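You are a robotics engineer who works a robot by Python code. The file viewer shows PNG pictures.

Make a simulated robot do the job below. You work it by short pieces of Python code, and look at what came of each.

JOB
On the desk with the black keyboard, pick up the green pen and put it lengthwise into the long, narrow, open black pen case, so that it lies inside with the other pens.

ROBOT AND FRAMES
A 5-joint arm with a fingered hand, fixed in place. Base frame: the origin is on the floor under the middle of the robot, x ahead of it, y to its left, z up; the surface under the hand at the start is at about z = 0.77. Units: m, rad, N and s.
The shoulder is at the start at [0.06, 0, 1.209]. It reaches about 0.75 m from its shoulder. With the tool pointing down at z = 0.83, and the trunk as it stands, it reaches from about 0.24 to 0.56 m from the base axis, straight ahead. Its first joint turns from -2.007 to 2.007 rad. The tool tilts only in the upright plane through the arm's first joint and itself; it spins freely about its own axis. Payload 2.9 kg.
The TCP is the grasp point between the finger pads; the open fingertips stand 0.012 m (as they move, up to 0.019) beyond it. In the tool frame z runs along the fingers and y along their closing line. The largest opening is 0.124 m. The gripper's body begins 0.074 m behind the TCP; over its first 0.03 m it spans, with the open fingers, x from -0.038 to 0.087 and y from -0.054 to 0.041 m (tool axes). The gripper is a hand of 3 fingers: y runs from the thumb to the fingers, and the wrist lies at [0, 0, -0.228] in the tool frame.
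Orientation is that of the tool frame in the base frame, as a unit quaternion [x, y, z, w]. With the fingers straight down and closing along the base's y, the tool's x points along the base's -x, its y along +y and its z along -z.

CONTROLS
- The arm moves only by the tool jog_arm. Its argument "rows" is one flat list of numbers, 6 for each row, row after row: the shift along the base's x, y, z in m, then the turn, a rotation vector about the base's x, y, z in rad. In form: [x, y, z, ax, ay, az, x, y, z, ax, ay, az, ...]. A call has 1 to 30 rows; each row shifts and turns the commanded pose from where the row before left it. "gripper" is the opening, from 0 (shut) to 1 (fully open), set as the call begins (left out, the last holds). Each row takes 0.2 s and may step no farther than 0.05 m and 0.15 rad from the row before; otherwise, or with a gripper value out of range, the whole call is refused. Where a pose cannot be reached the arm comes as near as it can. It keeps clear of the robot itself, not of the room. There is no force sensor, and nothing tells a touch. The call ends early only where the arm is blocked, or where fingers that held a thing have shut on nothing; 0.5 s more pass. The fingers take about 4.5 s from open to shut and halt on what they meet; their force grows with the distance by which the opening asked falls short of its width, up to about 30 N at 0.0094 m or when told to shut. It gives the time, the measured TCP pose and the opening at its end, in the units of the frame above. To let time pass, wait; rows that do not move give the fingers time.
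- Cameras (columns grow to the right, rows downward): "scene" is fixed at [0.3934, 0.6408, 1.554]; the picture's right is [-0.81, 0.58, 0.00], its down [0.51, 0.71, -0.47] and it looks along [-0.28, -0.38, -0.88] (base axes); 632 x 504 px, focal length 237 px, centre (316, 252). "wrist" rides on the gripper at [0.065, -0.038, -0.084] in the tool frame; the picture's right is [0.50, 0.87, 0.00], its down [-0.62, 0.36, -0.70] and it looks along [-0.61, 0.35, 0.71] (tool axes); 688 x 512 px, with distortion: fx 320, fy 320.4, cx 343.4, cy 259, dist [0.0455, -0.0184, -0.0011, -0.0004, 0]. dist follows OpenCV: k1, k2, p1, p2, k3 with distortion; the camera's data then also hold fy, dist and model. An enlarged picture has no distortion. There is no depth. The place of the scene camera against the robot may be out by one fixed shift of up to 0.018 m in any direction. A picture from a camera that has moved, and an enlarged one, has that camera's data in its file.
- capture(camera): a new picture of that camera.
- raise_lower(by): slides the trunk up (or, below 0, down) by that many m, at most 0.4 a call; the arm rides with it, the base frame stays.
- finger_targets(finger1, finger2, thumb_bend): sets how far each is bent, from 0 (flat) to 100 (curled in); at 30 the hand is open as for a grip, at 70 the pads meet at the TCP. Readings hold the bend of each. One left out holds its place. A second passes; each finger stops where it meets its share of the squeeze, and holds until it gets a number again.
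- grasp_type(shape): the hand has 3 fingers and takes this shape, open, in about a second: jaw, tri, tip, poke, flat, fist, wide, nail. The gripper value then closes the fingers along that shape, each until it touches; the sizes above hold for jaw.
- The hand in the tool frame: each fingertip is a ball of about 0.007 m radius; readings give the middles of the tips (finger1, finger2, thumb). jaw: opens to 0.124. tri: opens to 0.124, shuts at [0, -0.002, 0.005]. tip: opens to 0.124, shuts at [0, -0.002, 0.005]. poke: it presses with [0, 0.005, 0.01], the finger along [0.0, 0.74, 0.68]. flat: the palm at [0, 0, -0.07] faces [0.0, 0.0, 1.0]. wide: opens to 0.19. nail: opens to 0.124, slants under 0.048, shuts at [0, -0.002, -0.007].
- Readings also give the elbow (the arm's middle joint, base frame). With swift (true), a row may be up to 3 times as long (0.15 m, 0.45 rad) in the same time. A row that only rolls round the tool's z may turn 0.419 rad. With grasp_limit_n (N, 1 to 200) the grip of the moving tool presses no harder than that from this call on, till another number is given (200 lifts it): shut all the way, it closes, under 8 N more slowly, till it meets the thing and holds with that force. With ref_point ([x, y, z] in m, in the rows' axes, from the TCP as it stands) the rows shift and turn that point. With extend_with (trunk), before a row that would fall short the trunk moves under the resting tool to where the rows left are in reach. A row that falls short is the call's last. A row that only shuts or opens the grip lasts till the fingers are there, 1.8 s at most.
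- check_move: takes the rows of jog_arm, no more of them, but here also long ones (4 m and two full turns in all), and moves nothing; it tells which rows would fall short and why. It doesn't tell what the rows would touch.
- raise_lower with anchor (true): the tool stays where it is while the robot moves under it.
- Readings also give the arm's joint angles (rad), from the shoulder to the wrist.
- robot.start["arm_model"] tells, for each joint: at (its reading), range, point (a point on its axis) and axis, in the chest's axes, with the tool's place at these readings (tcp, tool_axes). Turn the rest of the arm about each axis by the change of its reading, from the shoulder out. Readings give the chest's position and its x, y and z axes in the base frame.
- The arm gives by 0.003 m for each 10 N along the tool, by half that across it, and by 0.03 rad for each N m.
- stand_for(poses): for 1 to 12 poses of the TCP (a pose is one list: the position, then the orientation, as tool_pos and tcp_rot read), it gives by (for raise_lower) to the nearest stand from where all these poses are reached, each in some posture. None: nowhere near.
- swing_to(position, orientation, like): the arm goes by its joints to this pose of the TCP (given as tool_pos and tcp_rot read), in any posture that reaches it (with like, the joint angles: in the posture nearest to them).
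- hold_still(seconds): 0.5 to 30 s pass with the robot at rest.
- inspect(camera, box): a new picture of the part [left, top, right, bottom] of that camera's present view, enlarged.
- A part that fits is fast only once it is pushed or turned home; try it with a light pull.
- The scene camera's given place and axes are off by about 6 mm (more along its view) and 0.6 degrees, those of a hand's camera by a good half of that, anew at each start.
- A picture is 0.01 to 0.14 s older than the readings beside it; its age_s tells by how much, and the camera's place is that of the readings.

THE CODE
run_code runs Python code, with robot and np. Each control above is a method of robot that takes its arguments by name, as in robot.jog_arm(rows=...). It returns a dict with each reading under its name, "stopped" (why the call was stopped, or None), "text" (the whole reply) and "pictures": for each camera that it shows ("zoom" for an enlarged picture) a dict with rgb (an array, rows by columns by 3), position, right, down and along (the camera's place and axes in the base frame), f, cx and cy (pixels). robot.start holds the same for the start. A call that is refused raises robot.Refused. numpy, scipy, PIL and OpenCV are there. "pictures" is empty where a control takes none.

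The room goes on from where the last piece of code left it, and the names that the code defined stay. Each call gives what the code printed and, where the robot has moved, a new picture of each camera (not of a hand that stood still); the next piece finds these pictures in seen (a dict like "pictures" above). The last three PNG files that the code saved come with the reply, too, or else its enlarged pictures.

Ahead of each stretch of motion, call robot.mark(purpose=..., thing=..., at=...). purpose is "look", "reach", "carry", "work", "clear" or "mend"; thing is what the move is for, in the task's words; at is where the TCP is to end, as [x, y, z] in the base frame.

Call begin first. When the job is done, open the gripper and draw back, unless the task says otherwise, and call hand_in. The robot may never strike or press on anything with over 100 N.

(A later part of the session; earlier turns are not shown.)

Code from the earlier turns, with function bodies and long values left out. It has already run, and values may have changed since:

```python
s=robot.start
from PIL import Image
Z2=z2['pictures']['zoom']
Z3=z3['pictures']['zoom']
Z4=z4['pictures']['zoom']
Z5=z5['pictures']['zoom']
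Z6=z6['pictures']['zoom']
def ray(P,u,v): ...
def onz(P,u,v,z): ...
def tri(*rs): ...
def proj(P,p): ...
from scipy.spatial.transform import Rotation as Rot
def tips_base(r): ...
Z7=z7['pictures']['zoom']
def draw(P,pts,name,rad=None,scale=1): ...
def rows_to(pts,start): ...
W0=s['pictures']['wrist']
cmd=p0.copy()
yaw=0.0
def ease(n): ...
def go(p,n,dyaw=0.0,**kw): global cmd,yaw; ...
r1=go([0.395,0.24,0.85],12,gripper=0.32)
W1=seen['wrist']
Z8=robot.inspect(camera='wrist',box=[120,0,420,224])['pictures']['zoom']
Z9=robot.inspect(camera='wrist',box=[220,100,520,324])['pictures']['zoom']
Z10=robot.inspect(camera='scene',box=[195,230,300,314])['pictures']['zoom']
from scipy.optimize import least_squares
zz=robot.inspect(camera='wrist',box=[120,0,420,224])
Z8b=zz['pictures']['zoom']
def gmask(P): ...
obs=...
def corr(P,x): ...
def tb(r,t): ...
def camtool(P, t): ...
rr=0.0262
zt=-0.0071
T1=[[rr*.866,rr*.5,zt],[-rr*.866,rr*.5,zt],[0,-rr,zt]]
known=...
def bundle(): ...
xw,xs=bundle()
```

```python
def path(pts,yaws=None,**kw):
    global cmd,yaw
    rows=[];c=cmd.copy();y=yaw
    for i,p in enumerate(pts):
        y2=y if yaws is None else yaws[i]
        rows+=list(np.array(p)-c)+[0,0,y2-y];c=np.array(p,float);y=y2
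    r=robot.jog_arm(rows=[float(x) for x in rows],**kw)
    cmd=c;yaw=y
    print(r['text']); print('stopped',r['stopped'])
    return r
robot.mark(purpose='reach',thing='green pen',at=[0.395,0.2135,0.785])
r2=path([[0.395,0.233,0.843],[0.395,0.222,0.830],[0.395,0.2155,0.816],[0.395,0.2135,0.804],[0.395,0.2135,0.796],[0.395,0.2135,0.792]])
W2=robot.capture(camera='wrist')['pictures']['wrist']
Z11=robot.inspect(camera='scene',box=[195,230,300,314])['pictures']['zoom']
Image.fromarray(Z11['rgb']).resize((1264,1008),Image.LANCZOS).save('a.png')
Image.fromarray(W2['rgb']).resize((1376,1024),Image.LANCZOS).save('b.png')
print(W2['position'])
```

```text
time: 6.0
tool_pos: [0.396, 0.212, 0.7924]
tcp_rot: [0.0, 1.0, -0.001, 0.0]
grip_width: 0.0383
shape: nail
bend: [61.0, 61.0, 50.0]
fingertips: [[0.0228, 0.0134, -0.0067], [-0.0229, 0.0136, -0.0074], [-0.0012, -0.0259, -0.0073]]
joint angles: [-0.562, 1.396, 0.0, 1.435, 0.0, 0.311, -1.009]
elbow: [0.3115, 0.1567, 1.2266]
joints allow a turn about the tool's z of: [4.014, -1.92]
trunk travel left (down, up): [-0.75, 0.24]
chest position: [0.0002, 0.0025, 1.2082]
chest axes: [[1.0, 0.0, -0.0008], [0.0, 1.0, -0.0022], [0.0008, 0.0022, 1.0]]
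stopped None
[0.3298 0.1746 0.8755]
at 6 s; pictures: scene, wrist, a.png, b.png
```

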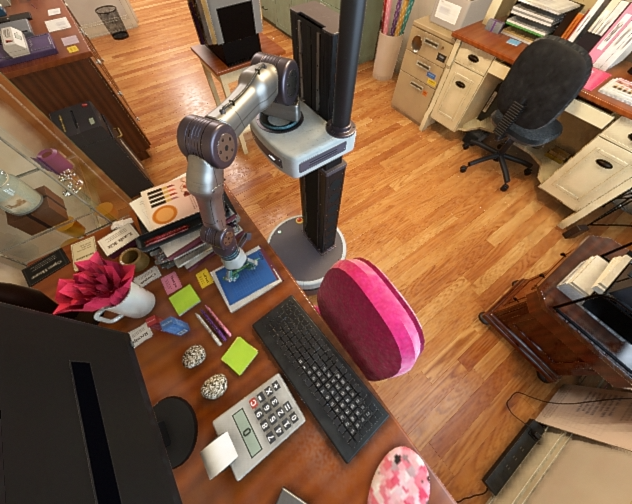

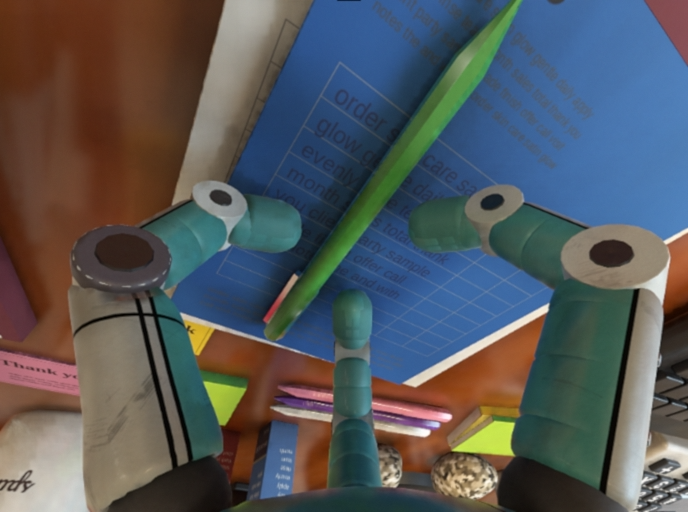

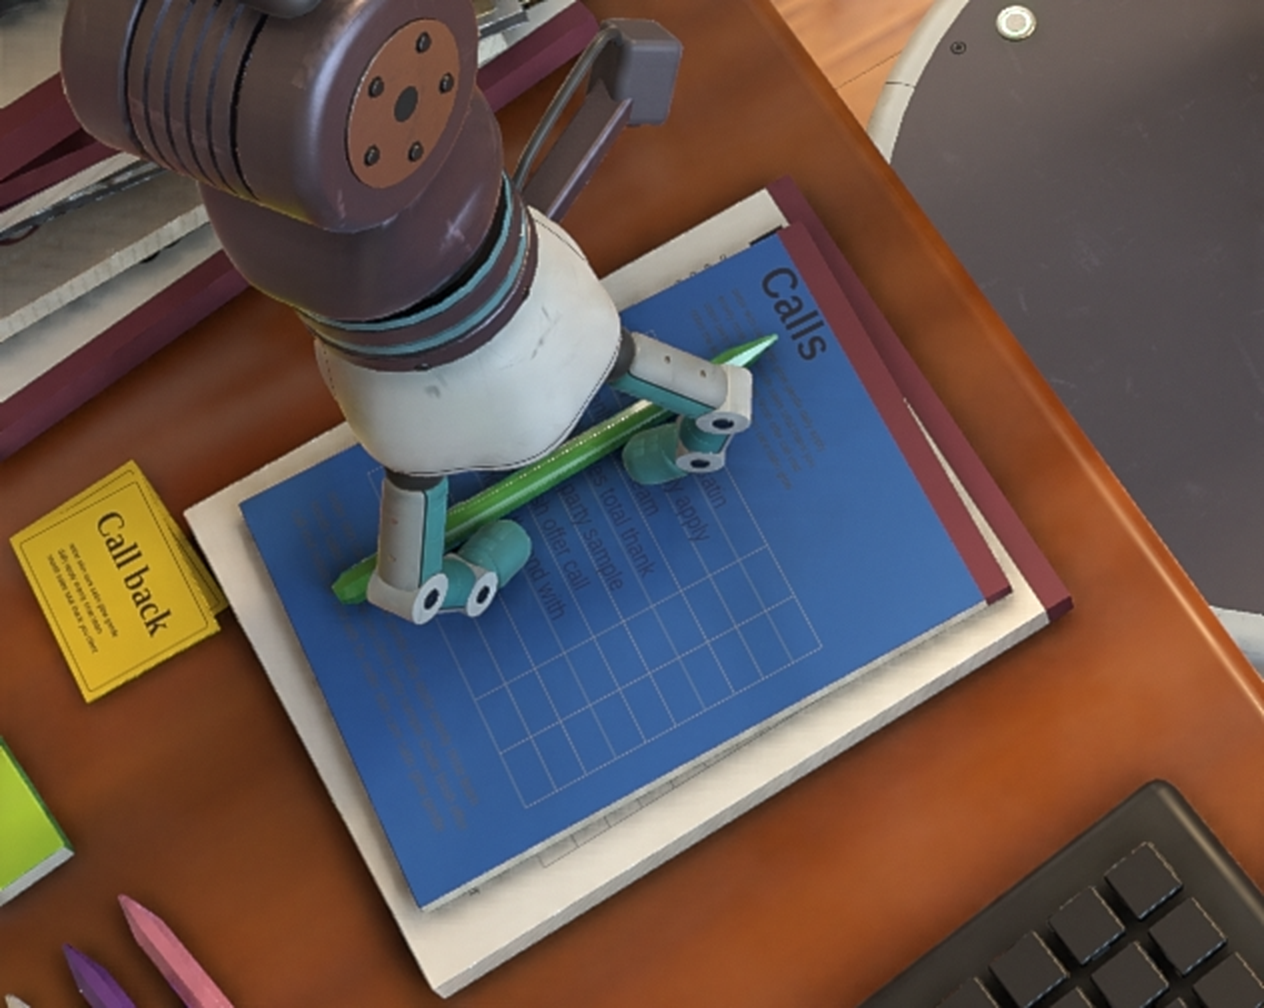

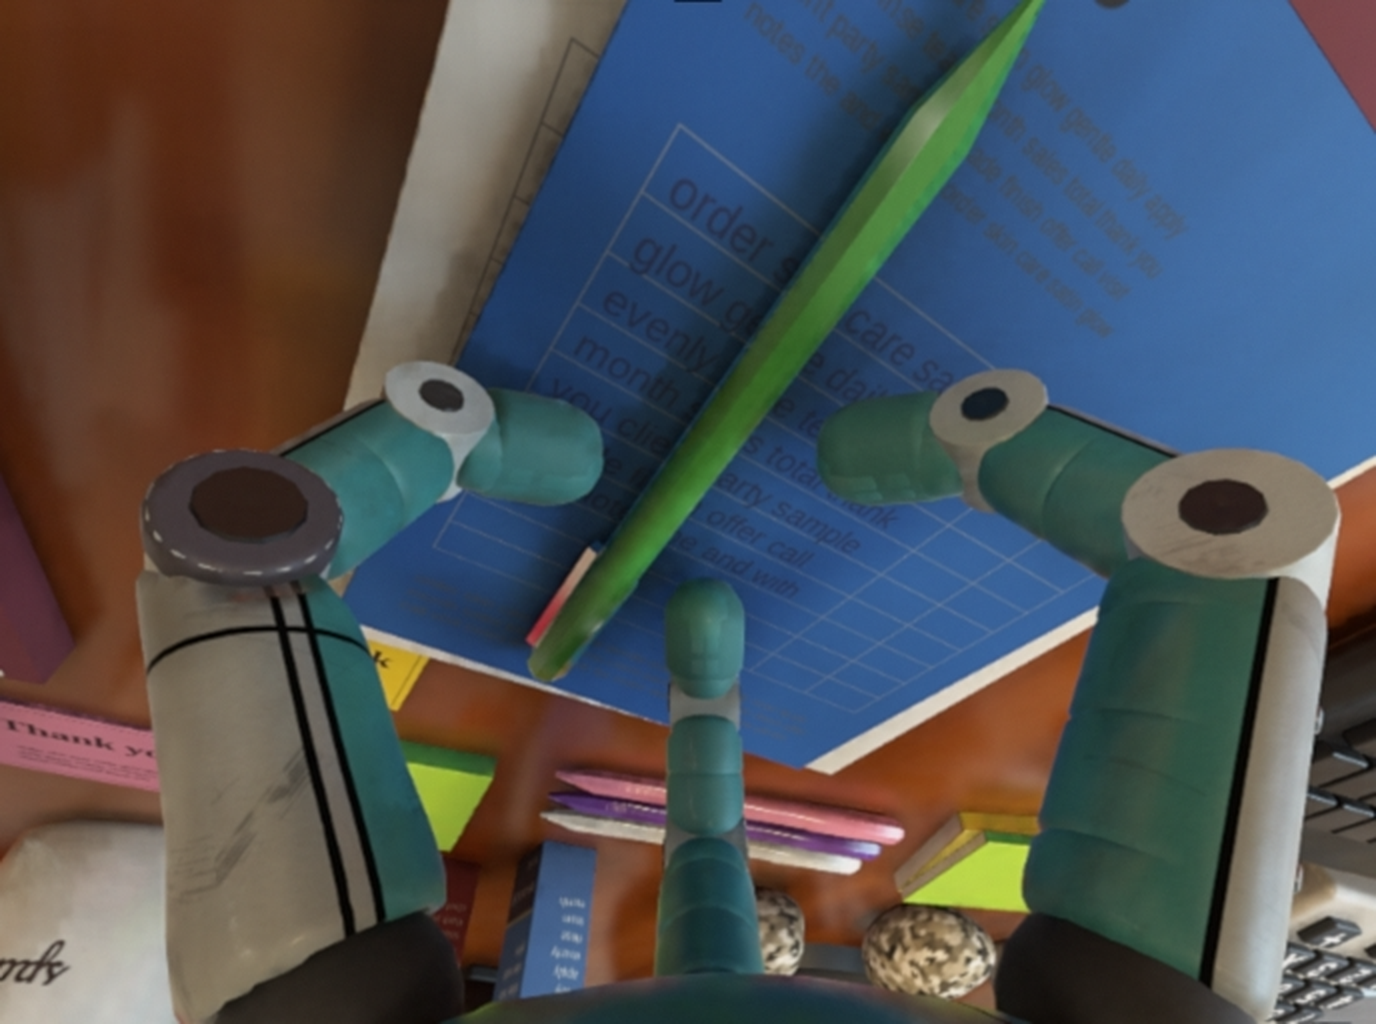

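```python
h=lambda u,v:((u+.5)/2-.5,(v+.5)/2-.5)
obs['grid d'].append((W2,'w',h(679,124)))
obs['grid a'].append((W2,'w',h(433,547)))
obs['grid b'].append((W2,'w',h(858,712)))
obs['white SE'].append((W2,'w',h(831,774)))
obs['pinkdesk tip'].append((W2,'w',h(555,775)))
obs['row2']=[(Z8,'w',(291,54)),(W2,'w',h(642,192))]
obs['row3']=[(Z8,'w',(271,107)),(W2,'w',h(610,251))]
obs['row4']=[(Z8,'w',(252,156)),(W2,'w',h(579,303))]
obs['clip']=[(Z8,'w',(302,380)),(W2,'w',h(587,548))]
known+=[(Z11,'s',h(652,456),camtool(W2,T1[0]),3),(Z11,'s',h(503,548),camtool(W2,T1[1]),3)]
xw,xs=bundle()
for uv in [(1035,0),(828,300),(690,470),(548,670)]: print(onz(corr(W2,xw),*h(*uv),0.790))
print('tcp by cam',camtool(W2,[0,0,0]))
```

```text
49.097316095006065 [-0.0032  0.0004  0.0015  0.0016 -0.0021  0.0023] [ 0.004  -0.0117  0.0088 -0.0054  0.0041 -0.0049]
blue SW [0.4757 0.1625 0.784 ] [0.0013 0.001  0.0018]
blue SE [0.4846 0.302  0.7864] [0.0011 0.001  0.0021]
white SW [0.49   0.1522 0.7788] [0.0013 0.001  0.0017]
white SE [0.4932 0.322  0.779 ] [0.0011 0.001  0.0013]
grid a [0.4402 0.1757 0.7862] [0.0011 0.0008 0.0015]
grid b [0.449  0.2935 0.7861] [0.001  0.0009 0.0013]
grid c [0.3594 0.2995 0.7872] [0.0009 0.0009 0.0014]
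grid d [0.351  0.1822 0.7854] [0.0009 0.0009 0.0019]
note [0.5367 0.1867 0.7732] [0.0014 0.0013 0.0024]
redcorner [0.3062 0.3154 0.7855] [0.001  0.001  0.0016]
red tip [0.4593 0.0215 0.8899] [0.0016 0.0018 0.0023]
red end [0.6002 0.0091 0.8956] [0.0021 0.0021 0.0024]
pink end [0.601  0.0218 0.8962] [0.002  0.0021 0.0023]
pinkdesk tip [0.5525 0.2453 0.774 ] [0.0012 0.001  0.0013]
row2 [0.3766 0.1778 0.7505] [0.0043 0.0025 0.0138]
row3 [0.3866 0.1776 0.7539] [0.0032 0.002  0.0078]
row4 [0.396  0.1773 0.7578] [0.0029 0.0018 0.0059]
clip [0.4225 0.202  0.788 ] [0.0021 0.0009 0.0027]
[0.3228 0.2078 0.79  ]
[0.3581 0.2097 0.79  ]
[0.3939 0.2084 0.79  ]
[0.4649 0.2103 0.79  ]
tcp by cam [0.3946 0.2121 0.7914]
at 6 s; pictures: none, as the robot has not moved
```

```python
obs['row2']=[(Z8,'w',(291,54)),(W2,'w',h(610,251))]
obs['row3']=[(Z8,'w',(271,107)),(W2,'w',h(579,303))]
obs['row4']=[(Z8,'w',(252,156)),(W2,'w',h(550,351))]
xw,xs=bundle()
zs=[tri(*[ray(corr(P,xw if c=='w' else xs),*uv) for P,c,uv in obs[k]])[0][2] for k in ('row2','row3','row4','grid a','grid b','grid c','grid d')]
print(zs)
if abs(np.median(zs)-0.786)<0.0015:
    r3=path([[0.395,0.2135,0.788],[0.395,0.2135,0.7855]])
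    r4=robot.jog_arm(rows=[0]*6,gripper=0.0,grasp_limit_n=5); print(r4['text'])
```

```text
13.726093490037133 [-0.0033  0.0004  0.0019  0.0024 -0.0006 -0.0005] [ 0.0048 -0.0118  0.0089 -0.005   0.0029 -0.0074]
blue SW [0.4761 0.1628 0.7837] [0.0013 0.001  0.0018]
blue SE [0.4847 0.3022 0.786 ] [0.0011 0.001  0.0021]
white SW [0.4905 0.1526 0.7786] [0.0013 0.001  0.0017]
white SE [0.4931 0.3223 0.7785] [0.0011 0.0009 0.0013]
grid a [0.4406 0.1759 0.7859] [0.0011 0.0008 0.0015]
grid b [0.449  0.2937 0.7857] [0.001  0.0009 0.0013]
grid c [0.3594 0.2994 0.7869] [0.0009 0.0009 0.0014]
grid d [0.3513 0.1821 0.7853] [0.0009 0.0008 0.0018]
note [0.5371 0.1871 0.773 ] [0.0014 0.0013 0.0024]
redcorner [0.3062 0.3152 0.7851] [0.001  0.001  0.0016]
red tip [0.4601 0.0219 0.8901] [0.0016 0.0018 0.0023]
red end [0.601  0.01   0.8957] [0.0021 0.0021 0.0024]
pink end [0.6018 0.0227 0.8963] [0.002  0.002  0.0023]
pinkdesk tip [0.5527 0.2458 0.7736] [0.0012 0.001  0.0013]
row2 [0.3697 0.1814 0.7838] [0.0013 0.0008 0.0031]
row3 [0.3786 0.1808 0.7839] [0.0015 0.0009 0.0031]
row4 [0.3874 0.1801 0.7849] [0.0017 0.0009 0.0032]
clip [0.4229 0.2021 0.7877] [0.0021 0.0009 0.0027]
[np.float64(0.7838294013506374), np.float64(0.7840118520742271), np.float64(0.7849899653145034), np.float64(0.7859013742315913), np.float64(0.7855104704802782), np.float64(0.786918395252393), np.float64(0.7853403121873518)]
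time: 6.7
tool_pos: [0.3942, 0.2127, 0.7865]
tcp_rot: [0.0, 1.0, -0.001, 0.0]
grip_width: 0.0383
shape: nail
bend: [61.0, 61.0, 50.0]
fingertips: [[0.0228, 0.0134, -0.0067], [-0.0229, 0.0136, -0.0074], [-0.0012, -0.0259, -0.0073]]
joint angles: [-0.562, 1.419, 0.0, 1.41, 0.0, 0.312, -1.009]
elbow: [0.3096, 0.1551, 1.2219]
joints allow a turn about the tool's z of: [4.014, -1.92]
trunk travel left (down, up): [-0.75, 0.24]
chest position: [0.0003, 0.0024, 1.2082]
chest axes: [[1.0, 0.0, -0.0008], [0.0, 1.0, -0.0022], [0.0008, 0.0022, 1.0]]
stopped None
time: 8.8
tool_pos: [0.3943, 0.2127, 0.7865]
tcp_rot: [0.0, 1.0, -0.001, 0.0]
grip_width: 0.0072
shape: nail
bend: [75.0, 75.0, 58.0]
fingertips: [[0.0048, 0.0033, -0.007], [-0.0065, 0.0041, -0.0081], [0.0002, -0.0145, -0.0074]]
joint angles: [-0.562, 1.419, 0.0, 1.41, 0.0, 0.311, -1.009]
elbow: [0.3096, 0.1551, 1.2219]
joints allow a turn about the tool's z of: [4.014, -1.92]
trunk travel left (down, up): [-0.75, 0.24]
chest position: [0.0003, 0.0025, 1.2082]
chest axes: [[1.0, 0.0, -0.0009], [0.0, 1.0, -0.0022], [0.0009, 0.0022, 1.0]]
at 9 s; pictures: scene, wrist
```

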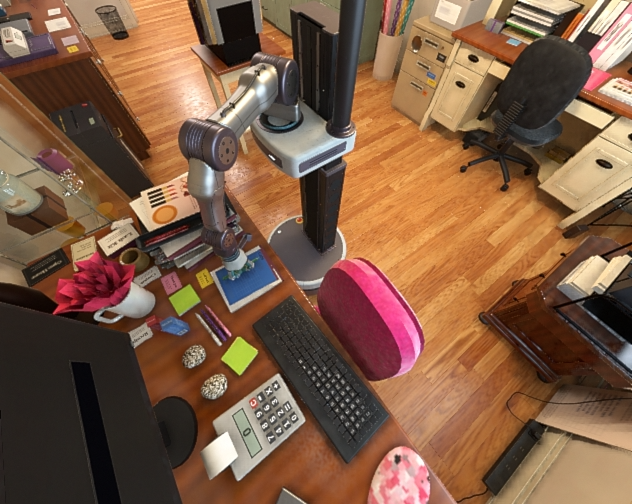

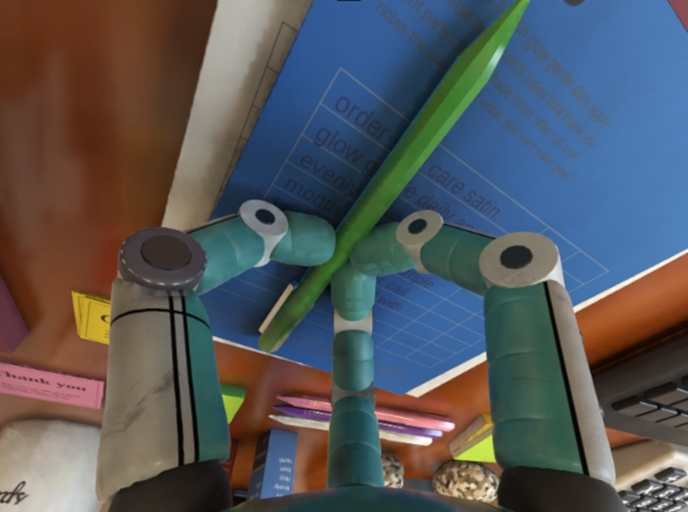

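```python
W3=seen['wrist']
Z12=robot.inspect(camera='wrist',box=[250,180,450,330])['pictures']['zoom']
robot.mark(purpose='carry',thing='green pen',at=[0.42,0.025,0.90])
r5=path([[0.395,0.2135,0.7855+0.008*i] for i in range(1,5)])
Z13=robot.inspect(camera='wrist',box=[250,180,450,330])['pictures']['zoom']
```

```text
time: 10.0
tool_pos: [0.3958, 0.2126, 0.8177]
tcp_rot: [0.0, 1.0, -0.001, 0.0]
grip_width: 0.0069
shape: nail
bend: [75.0, 75.0, 58.0]
fingertips: [[0.0048, 0.0033, -0.007], [-0.0057, 0.0032, -0.0079], [0.0002, -0.0145, -0.0074]]
joint angles: [-0.56, 1.316, 0.0, 1.503, 0.0, 0.323, -1.011]
elbow: [0.307, 0.1531, 1.2492]
joints allow a turn about the tool's z of: [4.014, -1.92]
trunk travel left (down, up): [-0.75, 0.24]
chest position: [0.0002, 0.0024, 1.2082]
chest axes: [[1.0, 0.0, -0.0008], [0.0, 1.0, -0.0022], [0.0008, 0.0022, 1.0]]
stopped None
at 10 s; pictures: scene, wrist, 036_zoom.png, 038_zoom.png
```

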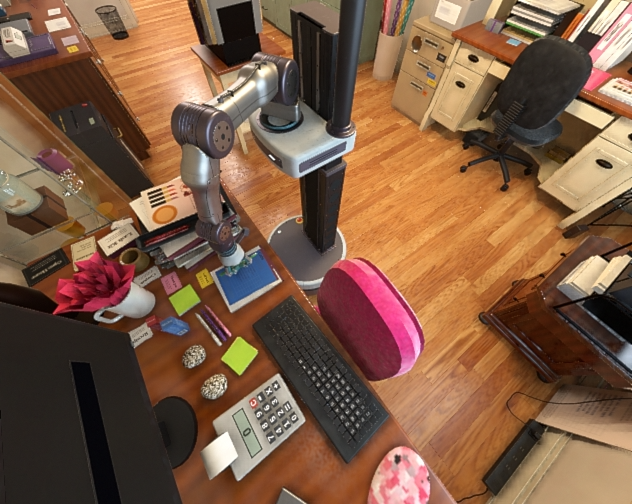

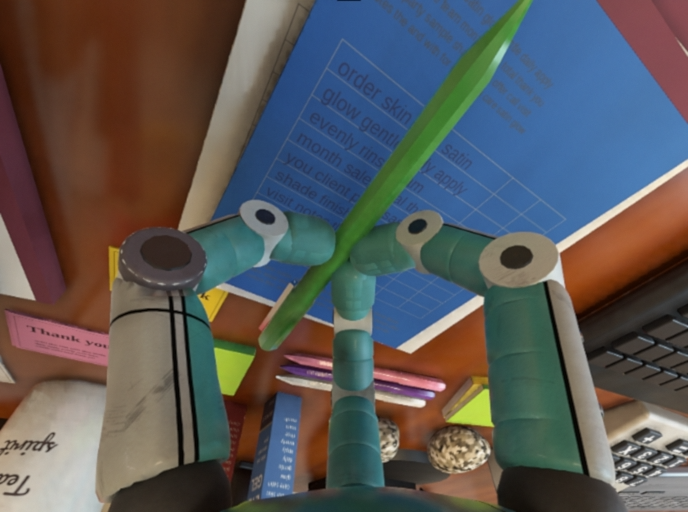

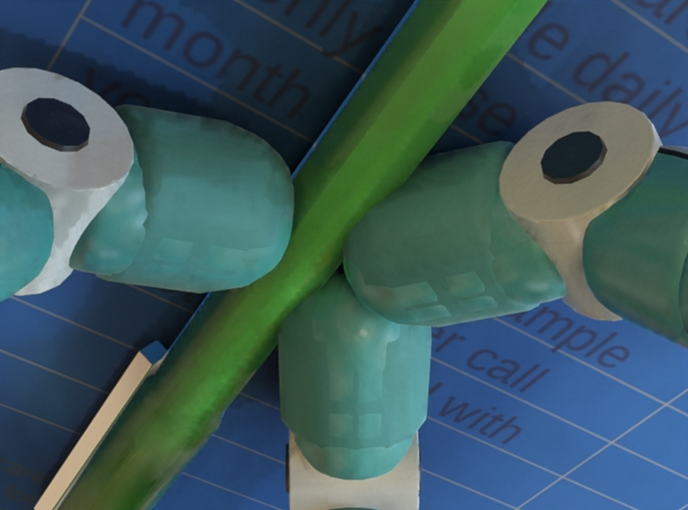

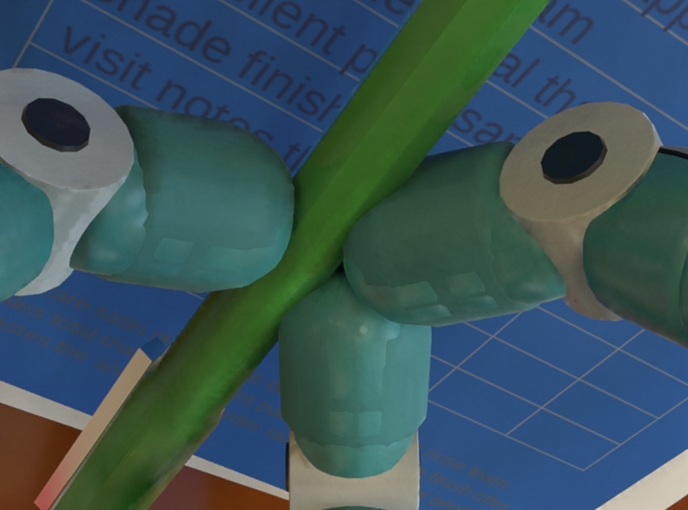

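```python
def plane(P,a,b):
    o,d1=ray(P,*a);_,d2=ray(P,*b);n=np.cross(d1,d2);return o,n/np.linalg.norm(n)
def hit(r,pl):
    o,d=r;return o+d*((pl[0]-o)@pl[1])/(d@pl[1])
pl=plane(corr(Z3,xw),(112,0),(85,470))
for Z,uv in [(Z5,(100,402)),(Z5,(632,185)),(Z6,(432,277))]: print('near rim',hit(ray(corr(Z,xs),*uv),pl))
for z in (0.905,0.915,0.925):
    print(z,[onz(corr(Z5,xs),*p,z)[:2] for p in [(85,296),(100,402),(57,360)]],[onz(corr(Z6,xs),*p,z)[:2] for p in [(400,185),(432,277),(443,225)]])
Z14=robot.inspect(camera='scene',box=[125,175,250,275])['pictures']['zoom']
Image.fromarray((255*(Z14['rgb']/255.)**0.6).astype(np.uint8)).resize((1264,1008),Image.LANCZOS).save('a.png')
W5=seen['wrist']
t0=camtool(W5,[0,0,0])
for uv in [(525,2),(425,135),(340,255),(267,345)]: print(onz(corr(W5,xw),*uv,t0[2]+0.004)-t0)
```

```text
near rim [0.6103 0.0324 0.9073]
near rim [0.4123 0.0508 0.9042]
near rim [0.3393 0.06   0.9076]
0.905 [array([ 0.602 , -0.0196]), array([0.6112, 0.0303]), array([0.6188, 0.0029])] [array([0.3294, 0.0069]), array([0.3392, 0.0577]), array([0.324 , 0.0361])]
0.915 [array([ 0.5986, -0.0096]), array([0.6076, 0.0396]), array([0.6152, 0.0126])] [array([0.3302, 0.0166]), array([0.3398, 0.0666]), array([0.3249, 0.0453])]
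0.925 [array([0.5952, 0.0005]), array([0.604 , 0.0489]), array([0.6115, 0.0223])] [array([0.331 , 0.0262]), array([0.3404, 0.0754]), array([0.3258, 0.0545])]
[-0.0715 -0.0051  0.004 ]
[-0.0424 -0.0049  0.004 ]
[ 0.004  -0.0029  0.004 ]
[ 0.0712 -0.0037  0.004 ]
at 10 s; pictures: a.png
```

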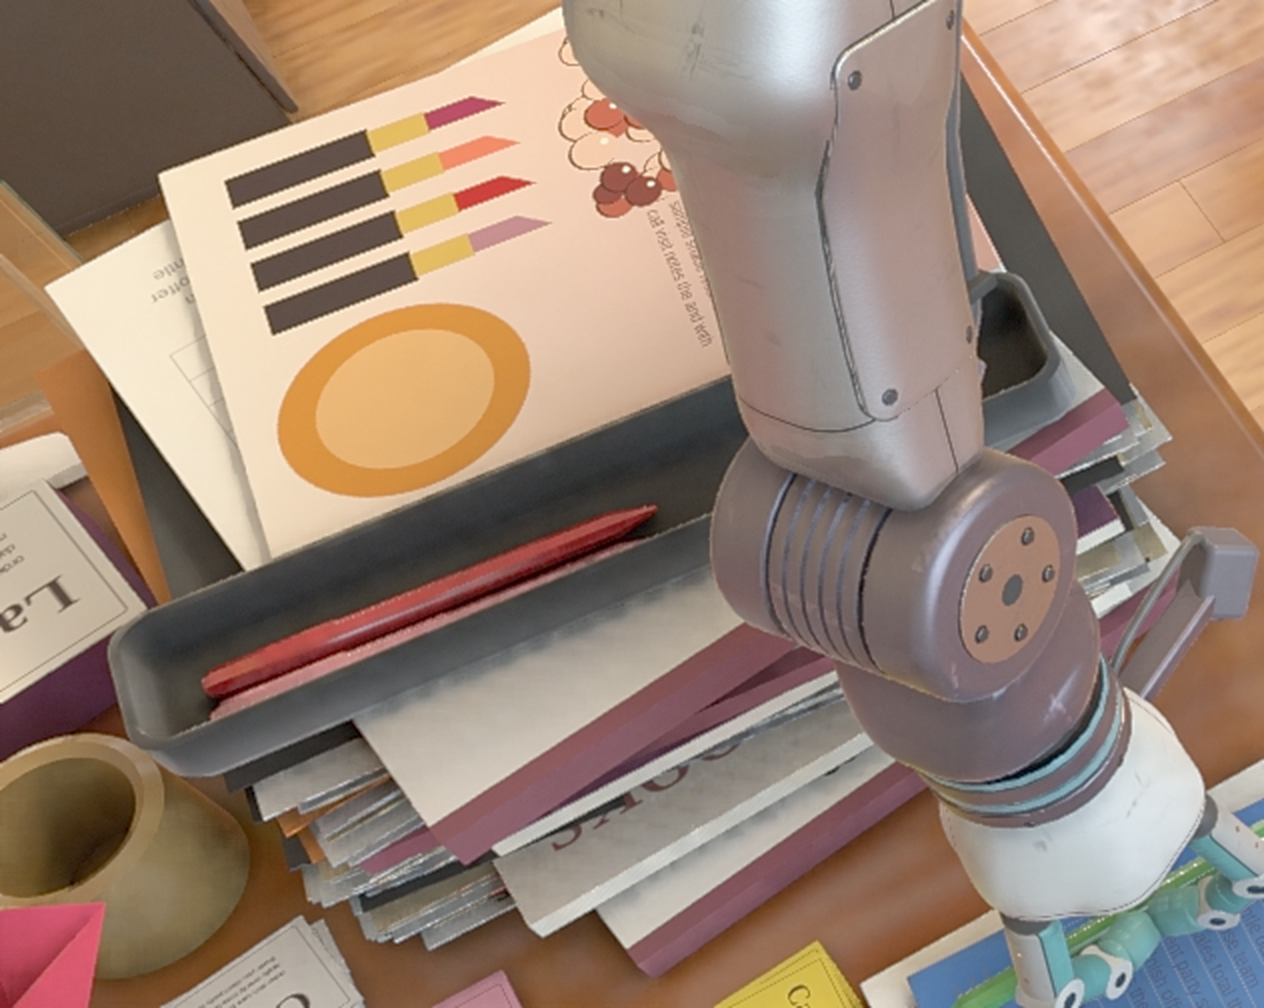

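```python
def bez(P,n):
    P=[np.array(p,float) for p in P];t=np.linspace(0,1,400)[:,None]
    c=(1-t)**3*P[0]+3*(1-t)**2*t*P[1]+3*(1-t)*t**2*P[2]+t**3*P[3]
    L=np.r_[0,np.cumsum(np.linalg.norm(np.diff(c,axis=0),axis=1))];e=np.cumsum(ease(n))
    return np.array([np.interp(e*L[-1],L,c[:,i]) for i in range(3)]).T,e
pts,e=bez([cmd,[0.395,0.2135,0.97],[0.405,0.12,0.99],[0.412,0.035,0.955]],14)
print(pts)
robot.mark(purpose='carry',thing='green pen',at=[0.412,0.035,0.895])
r6=path(pts,yaws=-0.105*e)
W6=robot.capture(camera='wrist')['pictures']['wrist']
Z15=robot.inspect(camera='scene',box=[125,160,250,260])['pictures']['zoom']
def show(P,name,g=0.6):
    im=Image.fromarray((255*(P['rgb']/255.)**g).astype(np.uint8)); im.resize((im.width*2,im.height*2),Image.LANCZOS).save(name)
show(Z15,'a.png');show(W6,'b.png')
```

```text
[[0.395  0.2133 0.8297]
 [0.3951 0.2123 0.8456]
 [0.3954 0.21   0.8644]
 [0.3958 0.2055 0.8855]
 [0.3966 0.1979 0.9075]
 [0.3979 0.186  0.9289]
 [0.3996 0.1691 0.9475]
 [0.4017 0.1479 0.9608]
 [0.404  0.1245 0.968 ]
 [0.4061 0.1014 0.9698]
 [0.4081 0.08   0.9679]
 [0.4097 0.0615 0.964 ]
 [0.4111 0.0464 0.9593]
 [0.412  0.035  0.955 ]]
time: 13.3
tool_pos: [0.4127, 0.0337, 0.9547]
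tcp_rot: [0.053, 0.999, -0.001, -0.001]
grip_width: 0.0069
shape: nail
bend: [75.0, 75.0, 58.0]
fingertips: [[0.0048, 0.0033, -0.007], [-0.0057, 0.0032, -0.0079], [0.0002, -0.0145, -0.0074]]
joint angles: [-0.093, 0.831, 0.0, 1.937, 0.0, 0.372, -1.374]
elbow: [0.3002, 0.0202, 1.3821]
joints allow a turn about the tool's z of: [4.363, -1.571]
trunk travel left (down, up): [-0.75, 0.24]
chest position: [0.0015, 0.0017, 1.2091]
chest axes: [[1.0, 0.0, -0.0009], [0.0, 1.0, -0.0011], [0.0009, 0.0011, 1.0]]
stopped None
at 13 s; pictures: scene, wrist, a.png, b.png
```

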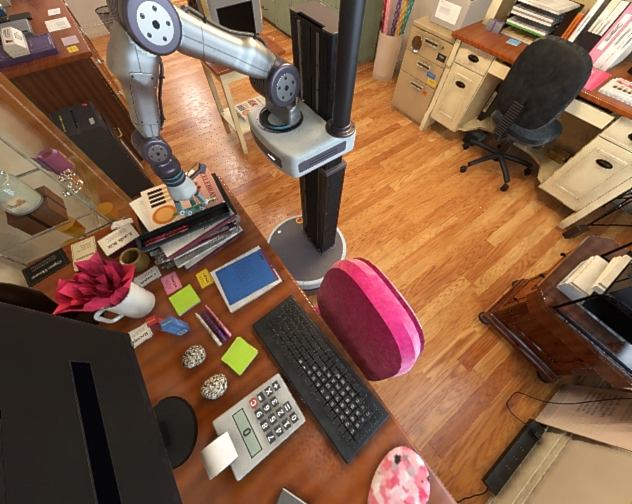

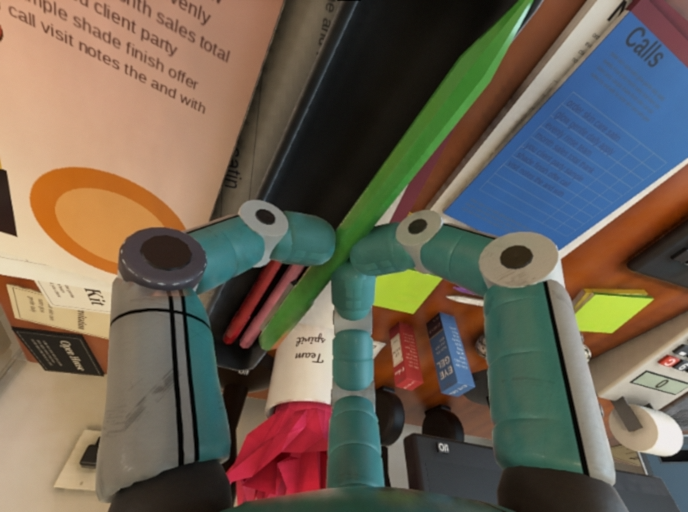

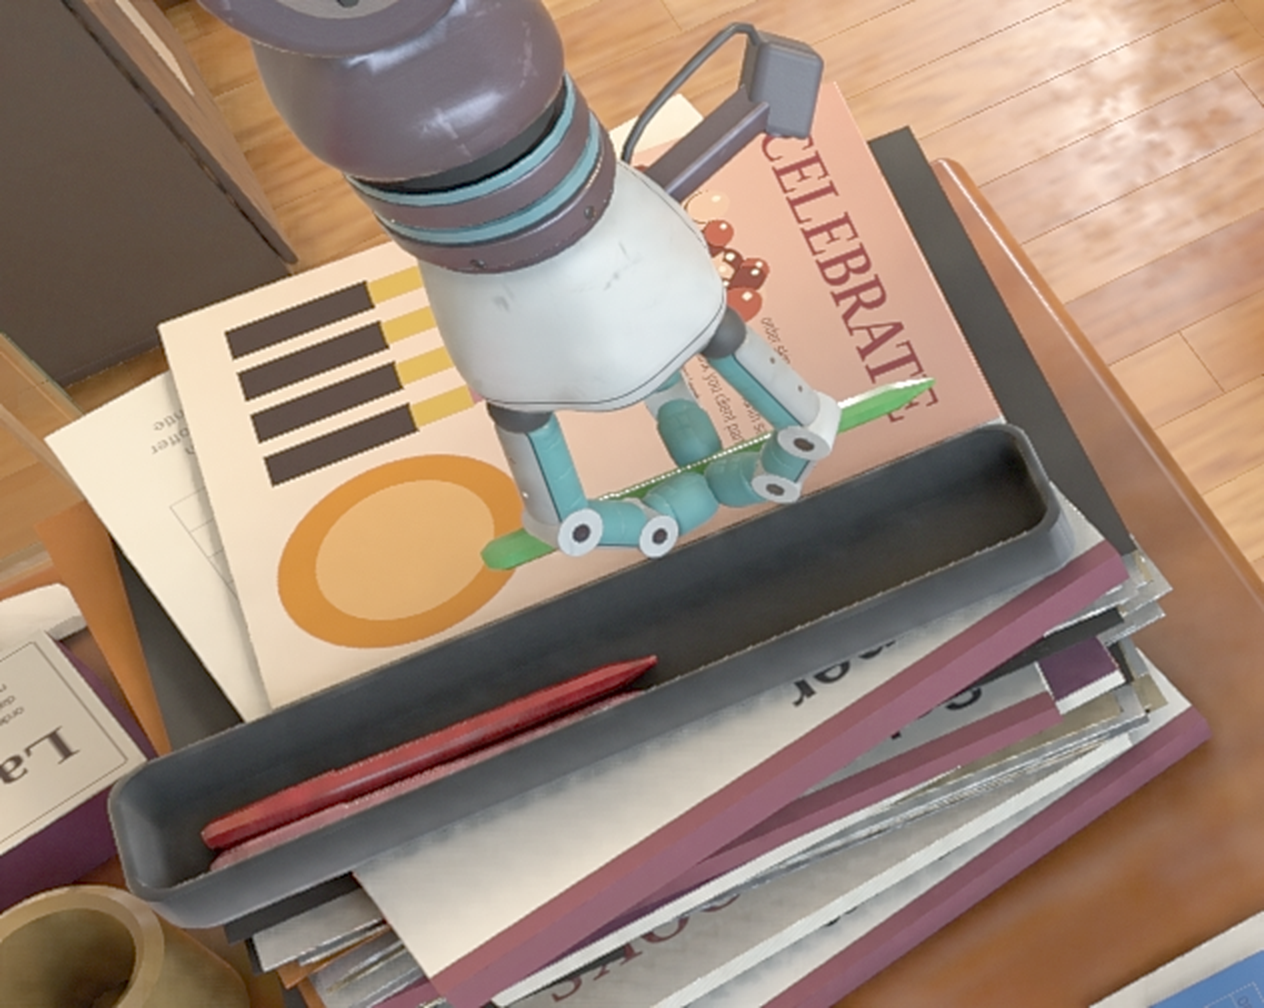

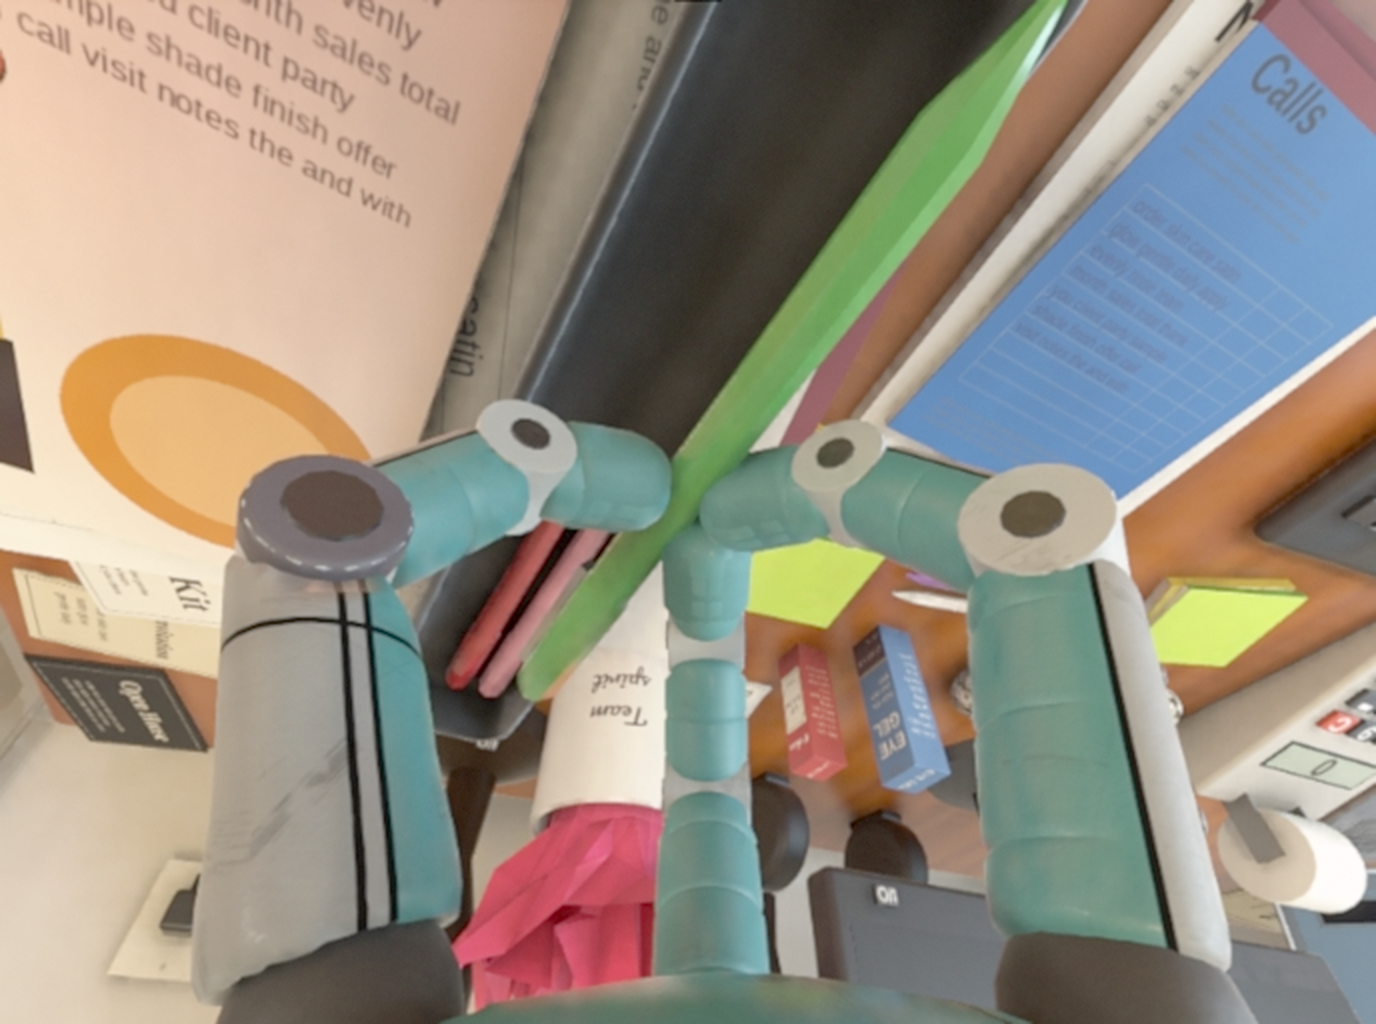

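```python
obs['red end'].append((W6,'w',h(455,684)))
obs['pink end'].append((W6,'w',h(488,693)))
obs['grid d'].append((W6,'w',h(1147,184)));obs['grid c'].append((W6,'w',h(1332,325)));obs['grid a'].append((W6,'w',h(959,379)))
obs['held end']=[(W6,'w',h(533,692)),(Z15,'s',h(484,557))]
obs['with']=[(W6,'w',h(408,227)),(Z6,'s',(163,247))]
obs['total']=[(W6,'w',h(454,125)),(Z6,'s',(217,238))]
xw,xs=bundle()
W6c=corr(W6,xw);Z15c=corr(Z15,xs)
pl=plane(Z15c,h(245,722),h(975,428))
for uv in [(675,0),(598,200),(515,395),(708,10),(527,397)]: print('far rim',hit(ray(W6c,*h(*uv)),pl))
pl=plane(Z15c,h(170,887),h(1030,533))
for uv in [(1082,0),(1055,45),(525,722)]: print('near rim',hit(ray(W6c,*h(*uv)),pl))
o=camtool(W6,[0,0,0]);Rt=np.array([camtool(W6,v)-o for v in np.eye(3)]).T
print(o)
for nm,uv,d in [('thumb dist',(531,433),0.008),('thumb dist edge',(478,430),0.008),('thumb dist edge2',(510,400),0.008),('thumb mid',(332,505),0.0095),('mid edge',(240,515),0.0095),('mid edge2',(305,455),0.009),('back',(372,463),0.003),('back2',(478,427),0.003),('tipbottom',(600,423),0.003)]:
    print(nm,Rt.T@(hit(ray(W6c,*h(*uv)),(camtool(W6,[d,0,0]),Rt[:,0]))-o))
n=np.array([0.5,-0.866,0]);rad=np.array([0.866,0.5,0])
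for nm,uv,d in [('f1 dist',(835,452),0.008),('f1 dist edge',(885,440),0.008),('f1 mid',(1032,514),0.009),('mid edge',(1115,505),0.009)]:
    q=Rt.T@(hit(ray(W6c,*h(*uv)),(camtool(W6,n*d),Rt@n))-o);print(nm,q@rad,q[2])
Z16=robot.inspect(camera='wrist',box=[230,0,570,253])['pictures']['zoom'];show(Z16,'a.png',0.45)
Z17=robot.inspect(camera='wrist',box=[170,240,370,390])['pictures']['zoom'];show(Z17,'b.png',0.45)
```

```text
20.42426321217581 [-0.0031  0.0003  0.0017  0.0013 -0.0028  0.0029] [ 0.0035 -0.0125  0.0081 -0.0073  0.0052 -0.0027]
blue SW [0.4757 0.1625 0.7837] [0.0012 0.0009 0.0018]
blue SE [0.485  0.3019 0.7859] [0.0011 0.001  0.0021]
white SW [0.49   0.1522 0.7786] [0.0012 0.001  0.0017]
white SE [0.4935 0.322  0.7787] [0.0011 0.0009 0.0013]
grid a [0.4405 0.1757 0.7858] [0.001  0.0008 0.0014]
grid b [0.4493 0.2936 0.7858] [0.001  0.0009 0.0013]
grid c [0.3597 0.2997 0.7863] [0.0009 0.0008 0.0013]
grid d [0.351  0.1823 0.7852] [0.0009 0.0008 0.0015]
note [0.5369 0.1865 0.7729] [0.0013 0.0012 0.0023]
redcorner [0.3064 0.3157 0.785 ] [0.0009 0.001  0.0017]
red tip [0.4588 0.0217 0.8901] [0.0012 0.0015 0.0021]
red end [0.6001 0.0082 0.8949] [0.0014 0.0013 0.0016]
pink end [0.6008 0.0212 0.8958] [0.0013 0.0012 0.0016]
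pinkdesk tip [0.5528 0.2452 0.7738] [0.0011 0.0009 0.0013]
row2 [0.3694 0.1815 0.7839] [0.0013 0.0008 0.0031]
row3 [0.3783 0.1808 0.7841] [0.0015 0.0008 0.0032]
row4 [0.387  0.1801 0.7851] [0.0017 0.0009 0.0032]
clip [0.4226 0.202  0.7879] [0.0021 0.0009 0.0027]
held end [0.4787 0.0203 0.9607] [0.0012 0.001  0.0013]
with [ 0.4208 -0.0353  0.8883] [0.0013 0.0011 0.0019]
total [ 0.4004 -0.0311  0.8836] [0.0014 0.0028 0.0033]
far rim [0.3586 0.0036 0.9043]
far rim [0.3916 0.0015 0.9056]
far rim [ 0.4415 -0.0032  0.9062]
far rim [0.3571 0.0086 0.9093]
far rim [ 0.439  -0.0004  0.9087]
near rim [0.333  0.0617 0.9078]
near rim [0.3389 0.0618 0.9087]
near rim [0.5898 0.0364 0.9108]
[0.4106 0.0324 0.9546]
thumb dist [ 0.008  -0.0319 -0.0153]
thumb dist edge [ 0.008  -0.0381 -0.0188]
thumb dist edge2 [ 0.008  -0.0357 -0.0106]
thumb mid [ 0.0095 -0.0477 -0.0387]
mid edge [ 0.0095 -0.0534 -0.043 ]
mid edge2 [ 0.009  -0.052  -0.0335]
back [ 0.003  -0.0473 -0.0255]
back2 [ 0.003  -0.0381 -0.0123]
tipbottom [ 0.003  -0.0215  0.    ]
f1 dist 0.02401984760530426 -0.014542956375867026
f1 dist edge 0.030567813473259917 -0.016227946171024788
f1 mid 0.04129569748720352 -0.036547976645651986
mid edge 0.047762616916523115 -0.03871985579376181
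at 13 s; pictures: a.png, b.png
```

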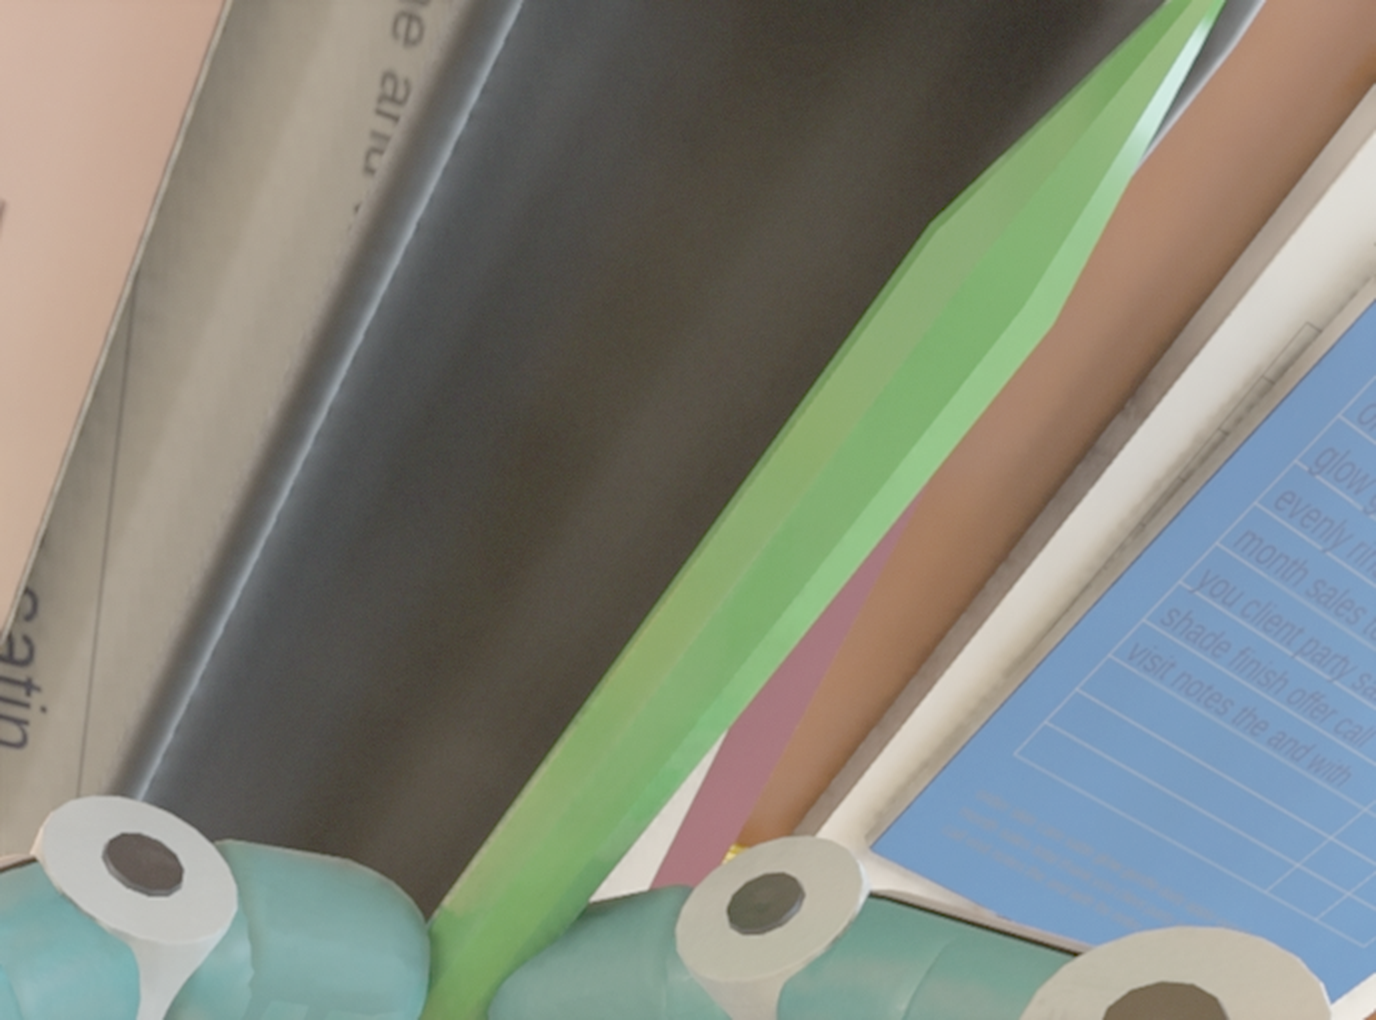

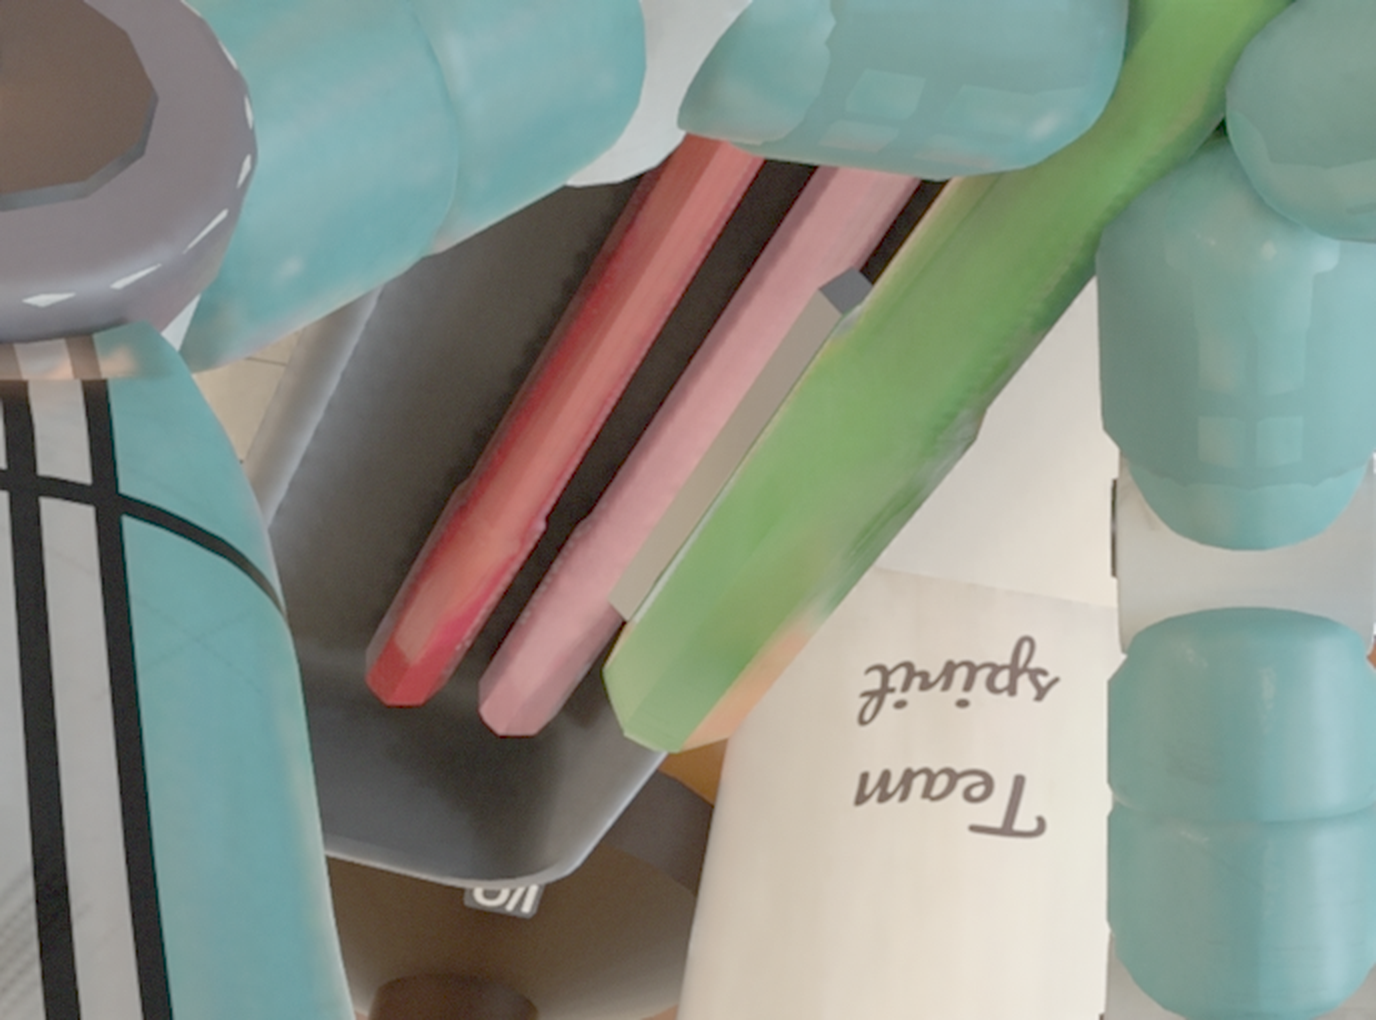

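```python
cy=-0.10; ca=np.array([np.cos(cy),np.sin(cy),0]); cb=np.array([-np.sin(cy),np.cos(cy),0]); c0=np.array([0.41,0.0281,0.909])
cf=lambda p:np.array([(p-c0)@ca,(p-c0)@cb,p[2]-c0[2]])
for nm,uv in [('far1',(245,722)),('far2',(975,428)),('near1',(170,887)),('near2',(700,668)),('near3',(1030,533)),('end',(1037,470)),('end far',(118,845))]:
    print(nm,cf(onz(Z15c,*h(*uv),0.909)))
for p in ([0.4588,0.0217,0.8901],[0.6001,0.0082,0.8949],[0.6008,0.0212,0.8958]): print(cf(np.array(p)))
ptip=tri(ray(Z15c,*h(934,383)),ray(W6c,*h(1066,-18)));print('tip in tool',Rt.T@(ptip[0]-o),ptip[1]);print('end in tool',Rt.T@(np.array([0.4787,0.0203,0.9607])-o))
def handpts(rs):
    out=[]
    for r_,a in zip(rs,(150,30,-90)):
        u=np.array([np.cos(np.radians(a)),np.sin(np.radians(a)),0])
        J=[u*r_+[0,0,0.0073],u*(r_+0.0175)+[0,0,0.015],u*(r_+0.034)+[0,0,0.038]]
        for A,B in zip(J,J[1:]): out+=[A+(B-A)*t for t in np.linspace(0,1,15)]
    return np.array(out)
H=np.vstack([handpts([0.0065,0.0065,0.0145]),handpts([0.016]*3)])
for dy in (-0.10,-0.15):
    Hh=H@Rot.from_rotvec([0,0,dy]).as_matrix().T
    for off in (-0.003,0,0.002,0.004,0.006):
        print(dy,off,[(dz,round(1000*(min(np.hypot(Hh[:,1]+off-w,Hh[:,2]+dz).min() for w in (-0.025,0.025))-0.0075),1)) for dz in (0,-0.002,-0.004,-0.006)],'cap',round(off-0.005+0.07*dy,4))
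```

```text
far1 [ 0.1649 -0.0257  0.    ]
far2 [-0.076  -0.0249  0.    ]
near1 [0.1976 0.0245 0.    ]
near2 [0.0339 0.0255 0.    ]
near3 [-0.0768  0.0267  0.    ]
end [-0.088   0.0028  0.    ]
end far [0.2084 0.0012 0.    ]
[ 0.0492 -0.0015 -0.0189]
[ 0.1911 -0.0008 -0.0141]
[ 0.1905  0.0122 -0.0132]
tip in tool [ 0.0726 -0.0052 -0.0047] [0.0006947428479854106, 0.0006947428479852384]
end in tool [-0.069  -0.0049 -0.0059]
-0.1 -0.003 [(0, np.float64(1.6)), (-0.002, np.float64(-0.2)), (-0.004, np.float64(-2.0)), (-0.006, np.float64(-3.8))] cap -0.015
-0.1 0 [(0, np.float64(2.8)), (-0.002, np.float64(1.0)), (-0.004, np.float64(-0.8)), (-0.006, np.float64(-2.6))] cap -0.012
-0.1 0.002 [(0, np.float64(3.7)), (-0.002, np.float64(1.8)), (-0.004, np.float64(0.0)), (-0.006, np.float64(-1.8))] cap -0.01
-0.1 0.004 [(0, np.float64(4.5)), (-0.002, np.float64(2.6)), (-0.004, np.float64(0.8)), (-0.006, np.float64(-1.0))] cap -0.008
-0.1 0.006 [(0, np.float64(4.1)), (-0.002, np.float64(2.5)), (-0.004, np.float64(1.0)), (-0.006, np.float64(-0.6))] cap -0.006
-0.15 -0.003 [(0, np.float64(1.7)), (-0.002, np.float64(-0.1)), (-0.004, np.float64(-2.0)), (-0.006, np.float64(-3.8))] cap -0.0185
-0.15 0 [(0, np.float64(2.9)), (-0.002, np.float64(1.1)), (-0.004, np.float64(-0.7)), (-0.006, np.float64(-2.6))] cap -0.0155
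-0.15 0.002 [(0, np.float64(3.7)), (-0.002, np.float64(1.9)), (-0.004, np.float64(0.1)), (-0.006, np.float64(-1.8))] cap -0.0135
-0.15 0.004 [(0, np.float64(4.5)), (-0.002, np.float64(2.7)), (-0.004, np.float64(0.9)), (-0.006, np.float64(-0.9))] cap -0.0115
-0.15 0.006 [(0, np.float64(3.7)), (-0.002, np.float64(2.0)), (-0.004, np.float64(0.4)), (-0.006, np.float64(-1.2))] cap -0.0095
at 13 s; pictures: none, as the robot has not moved
```

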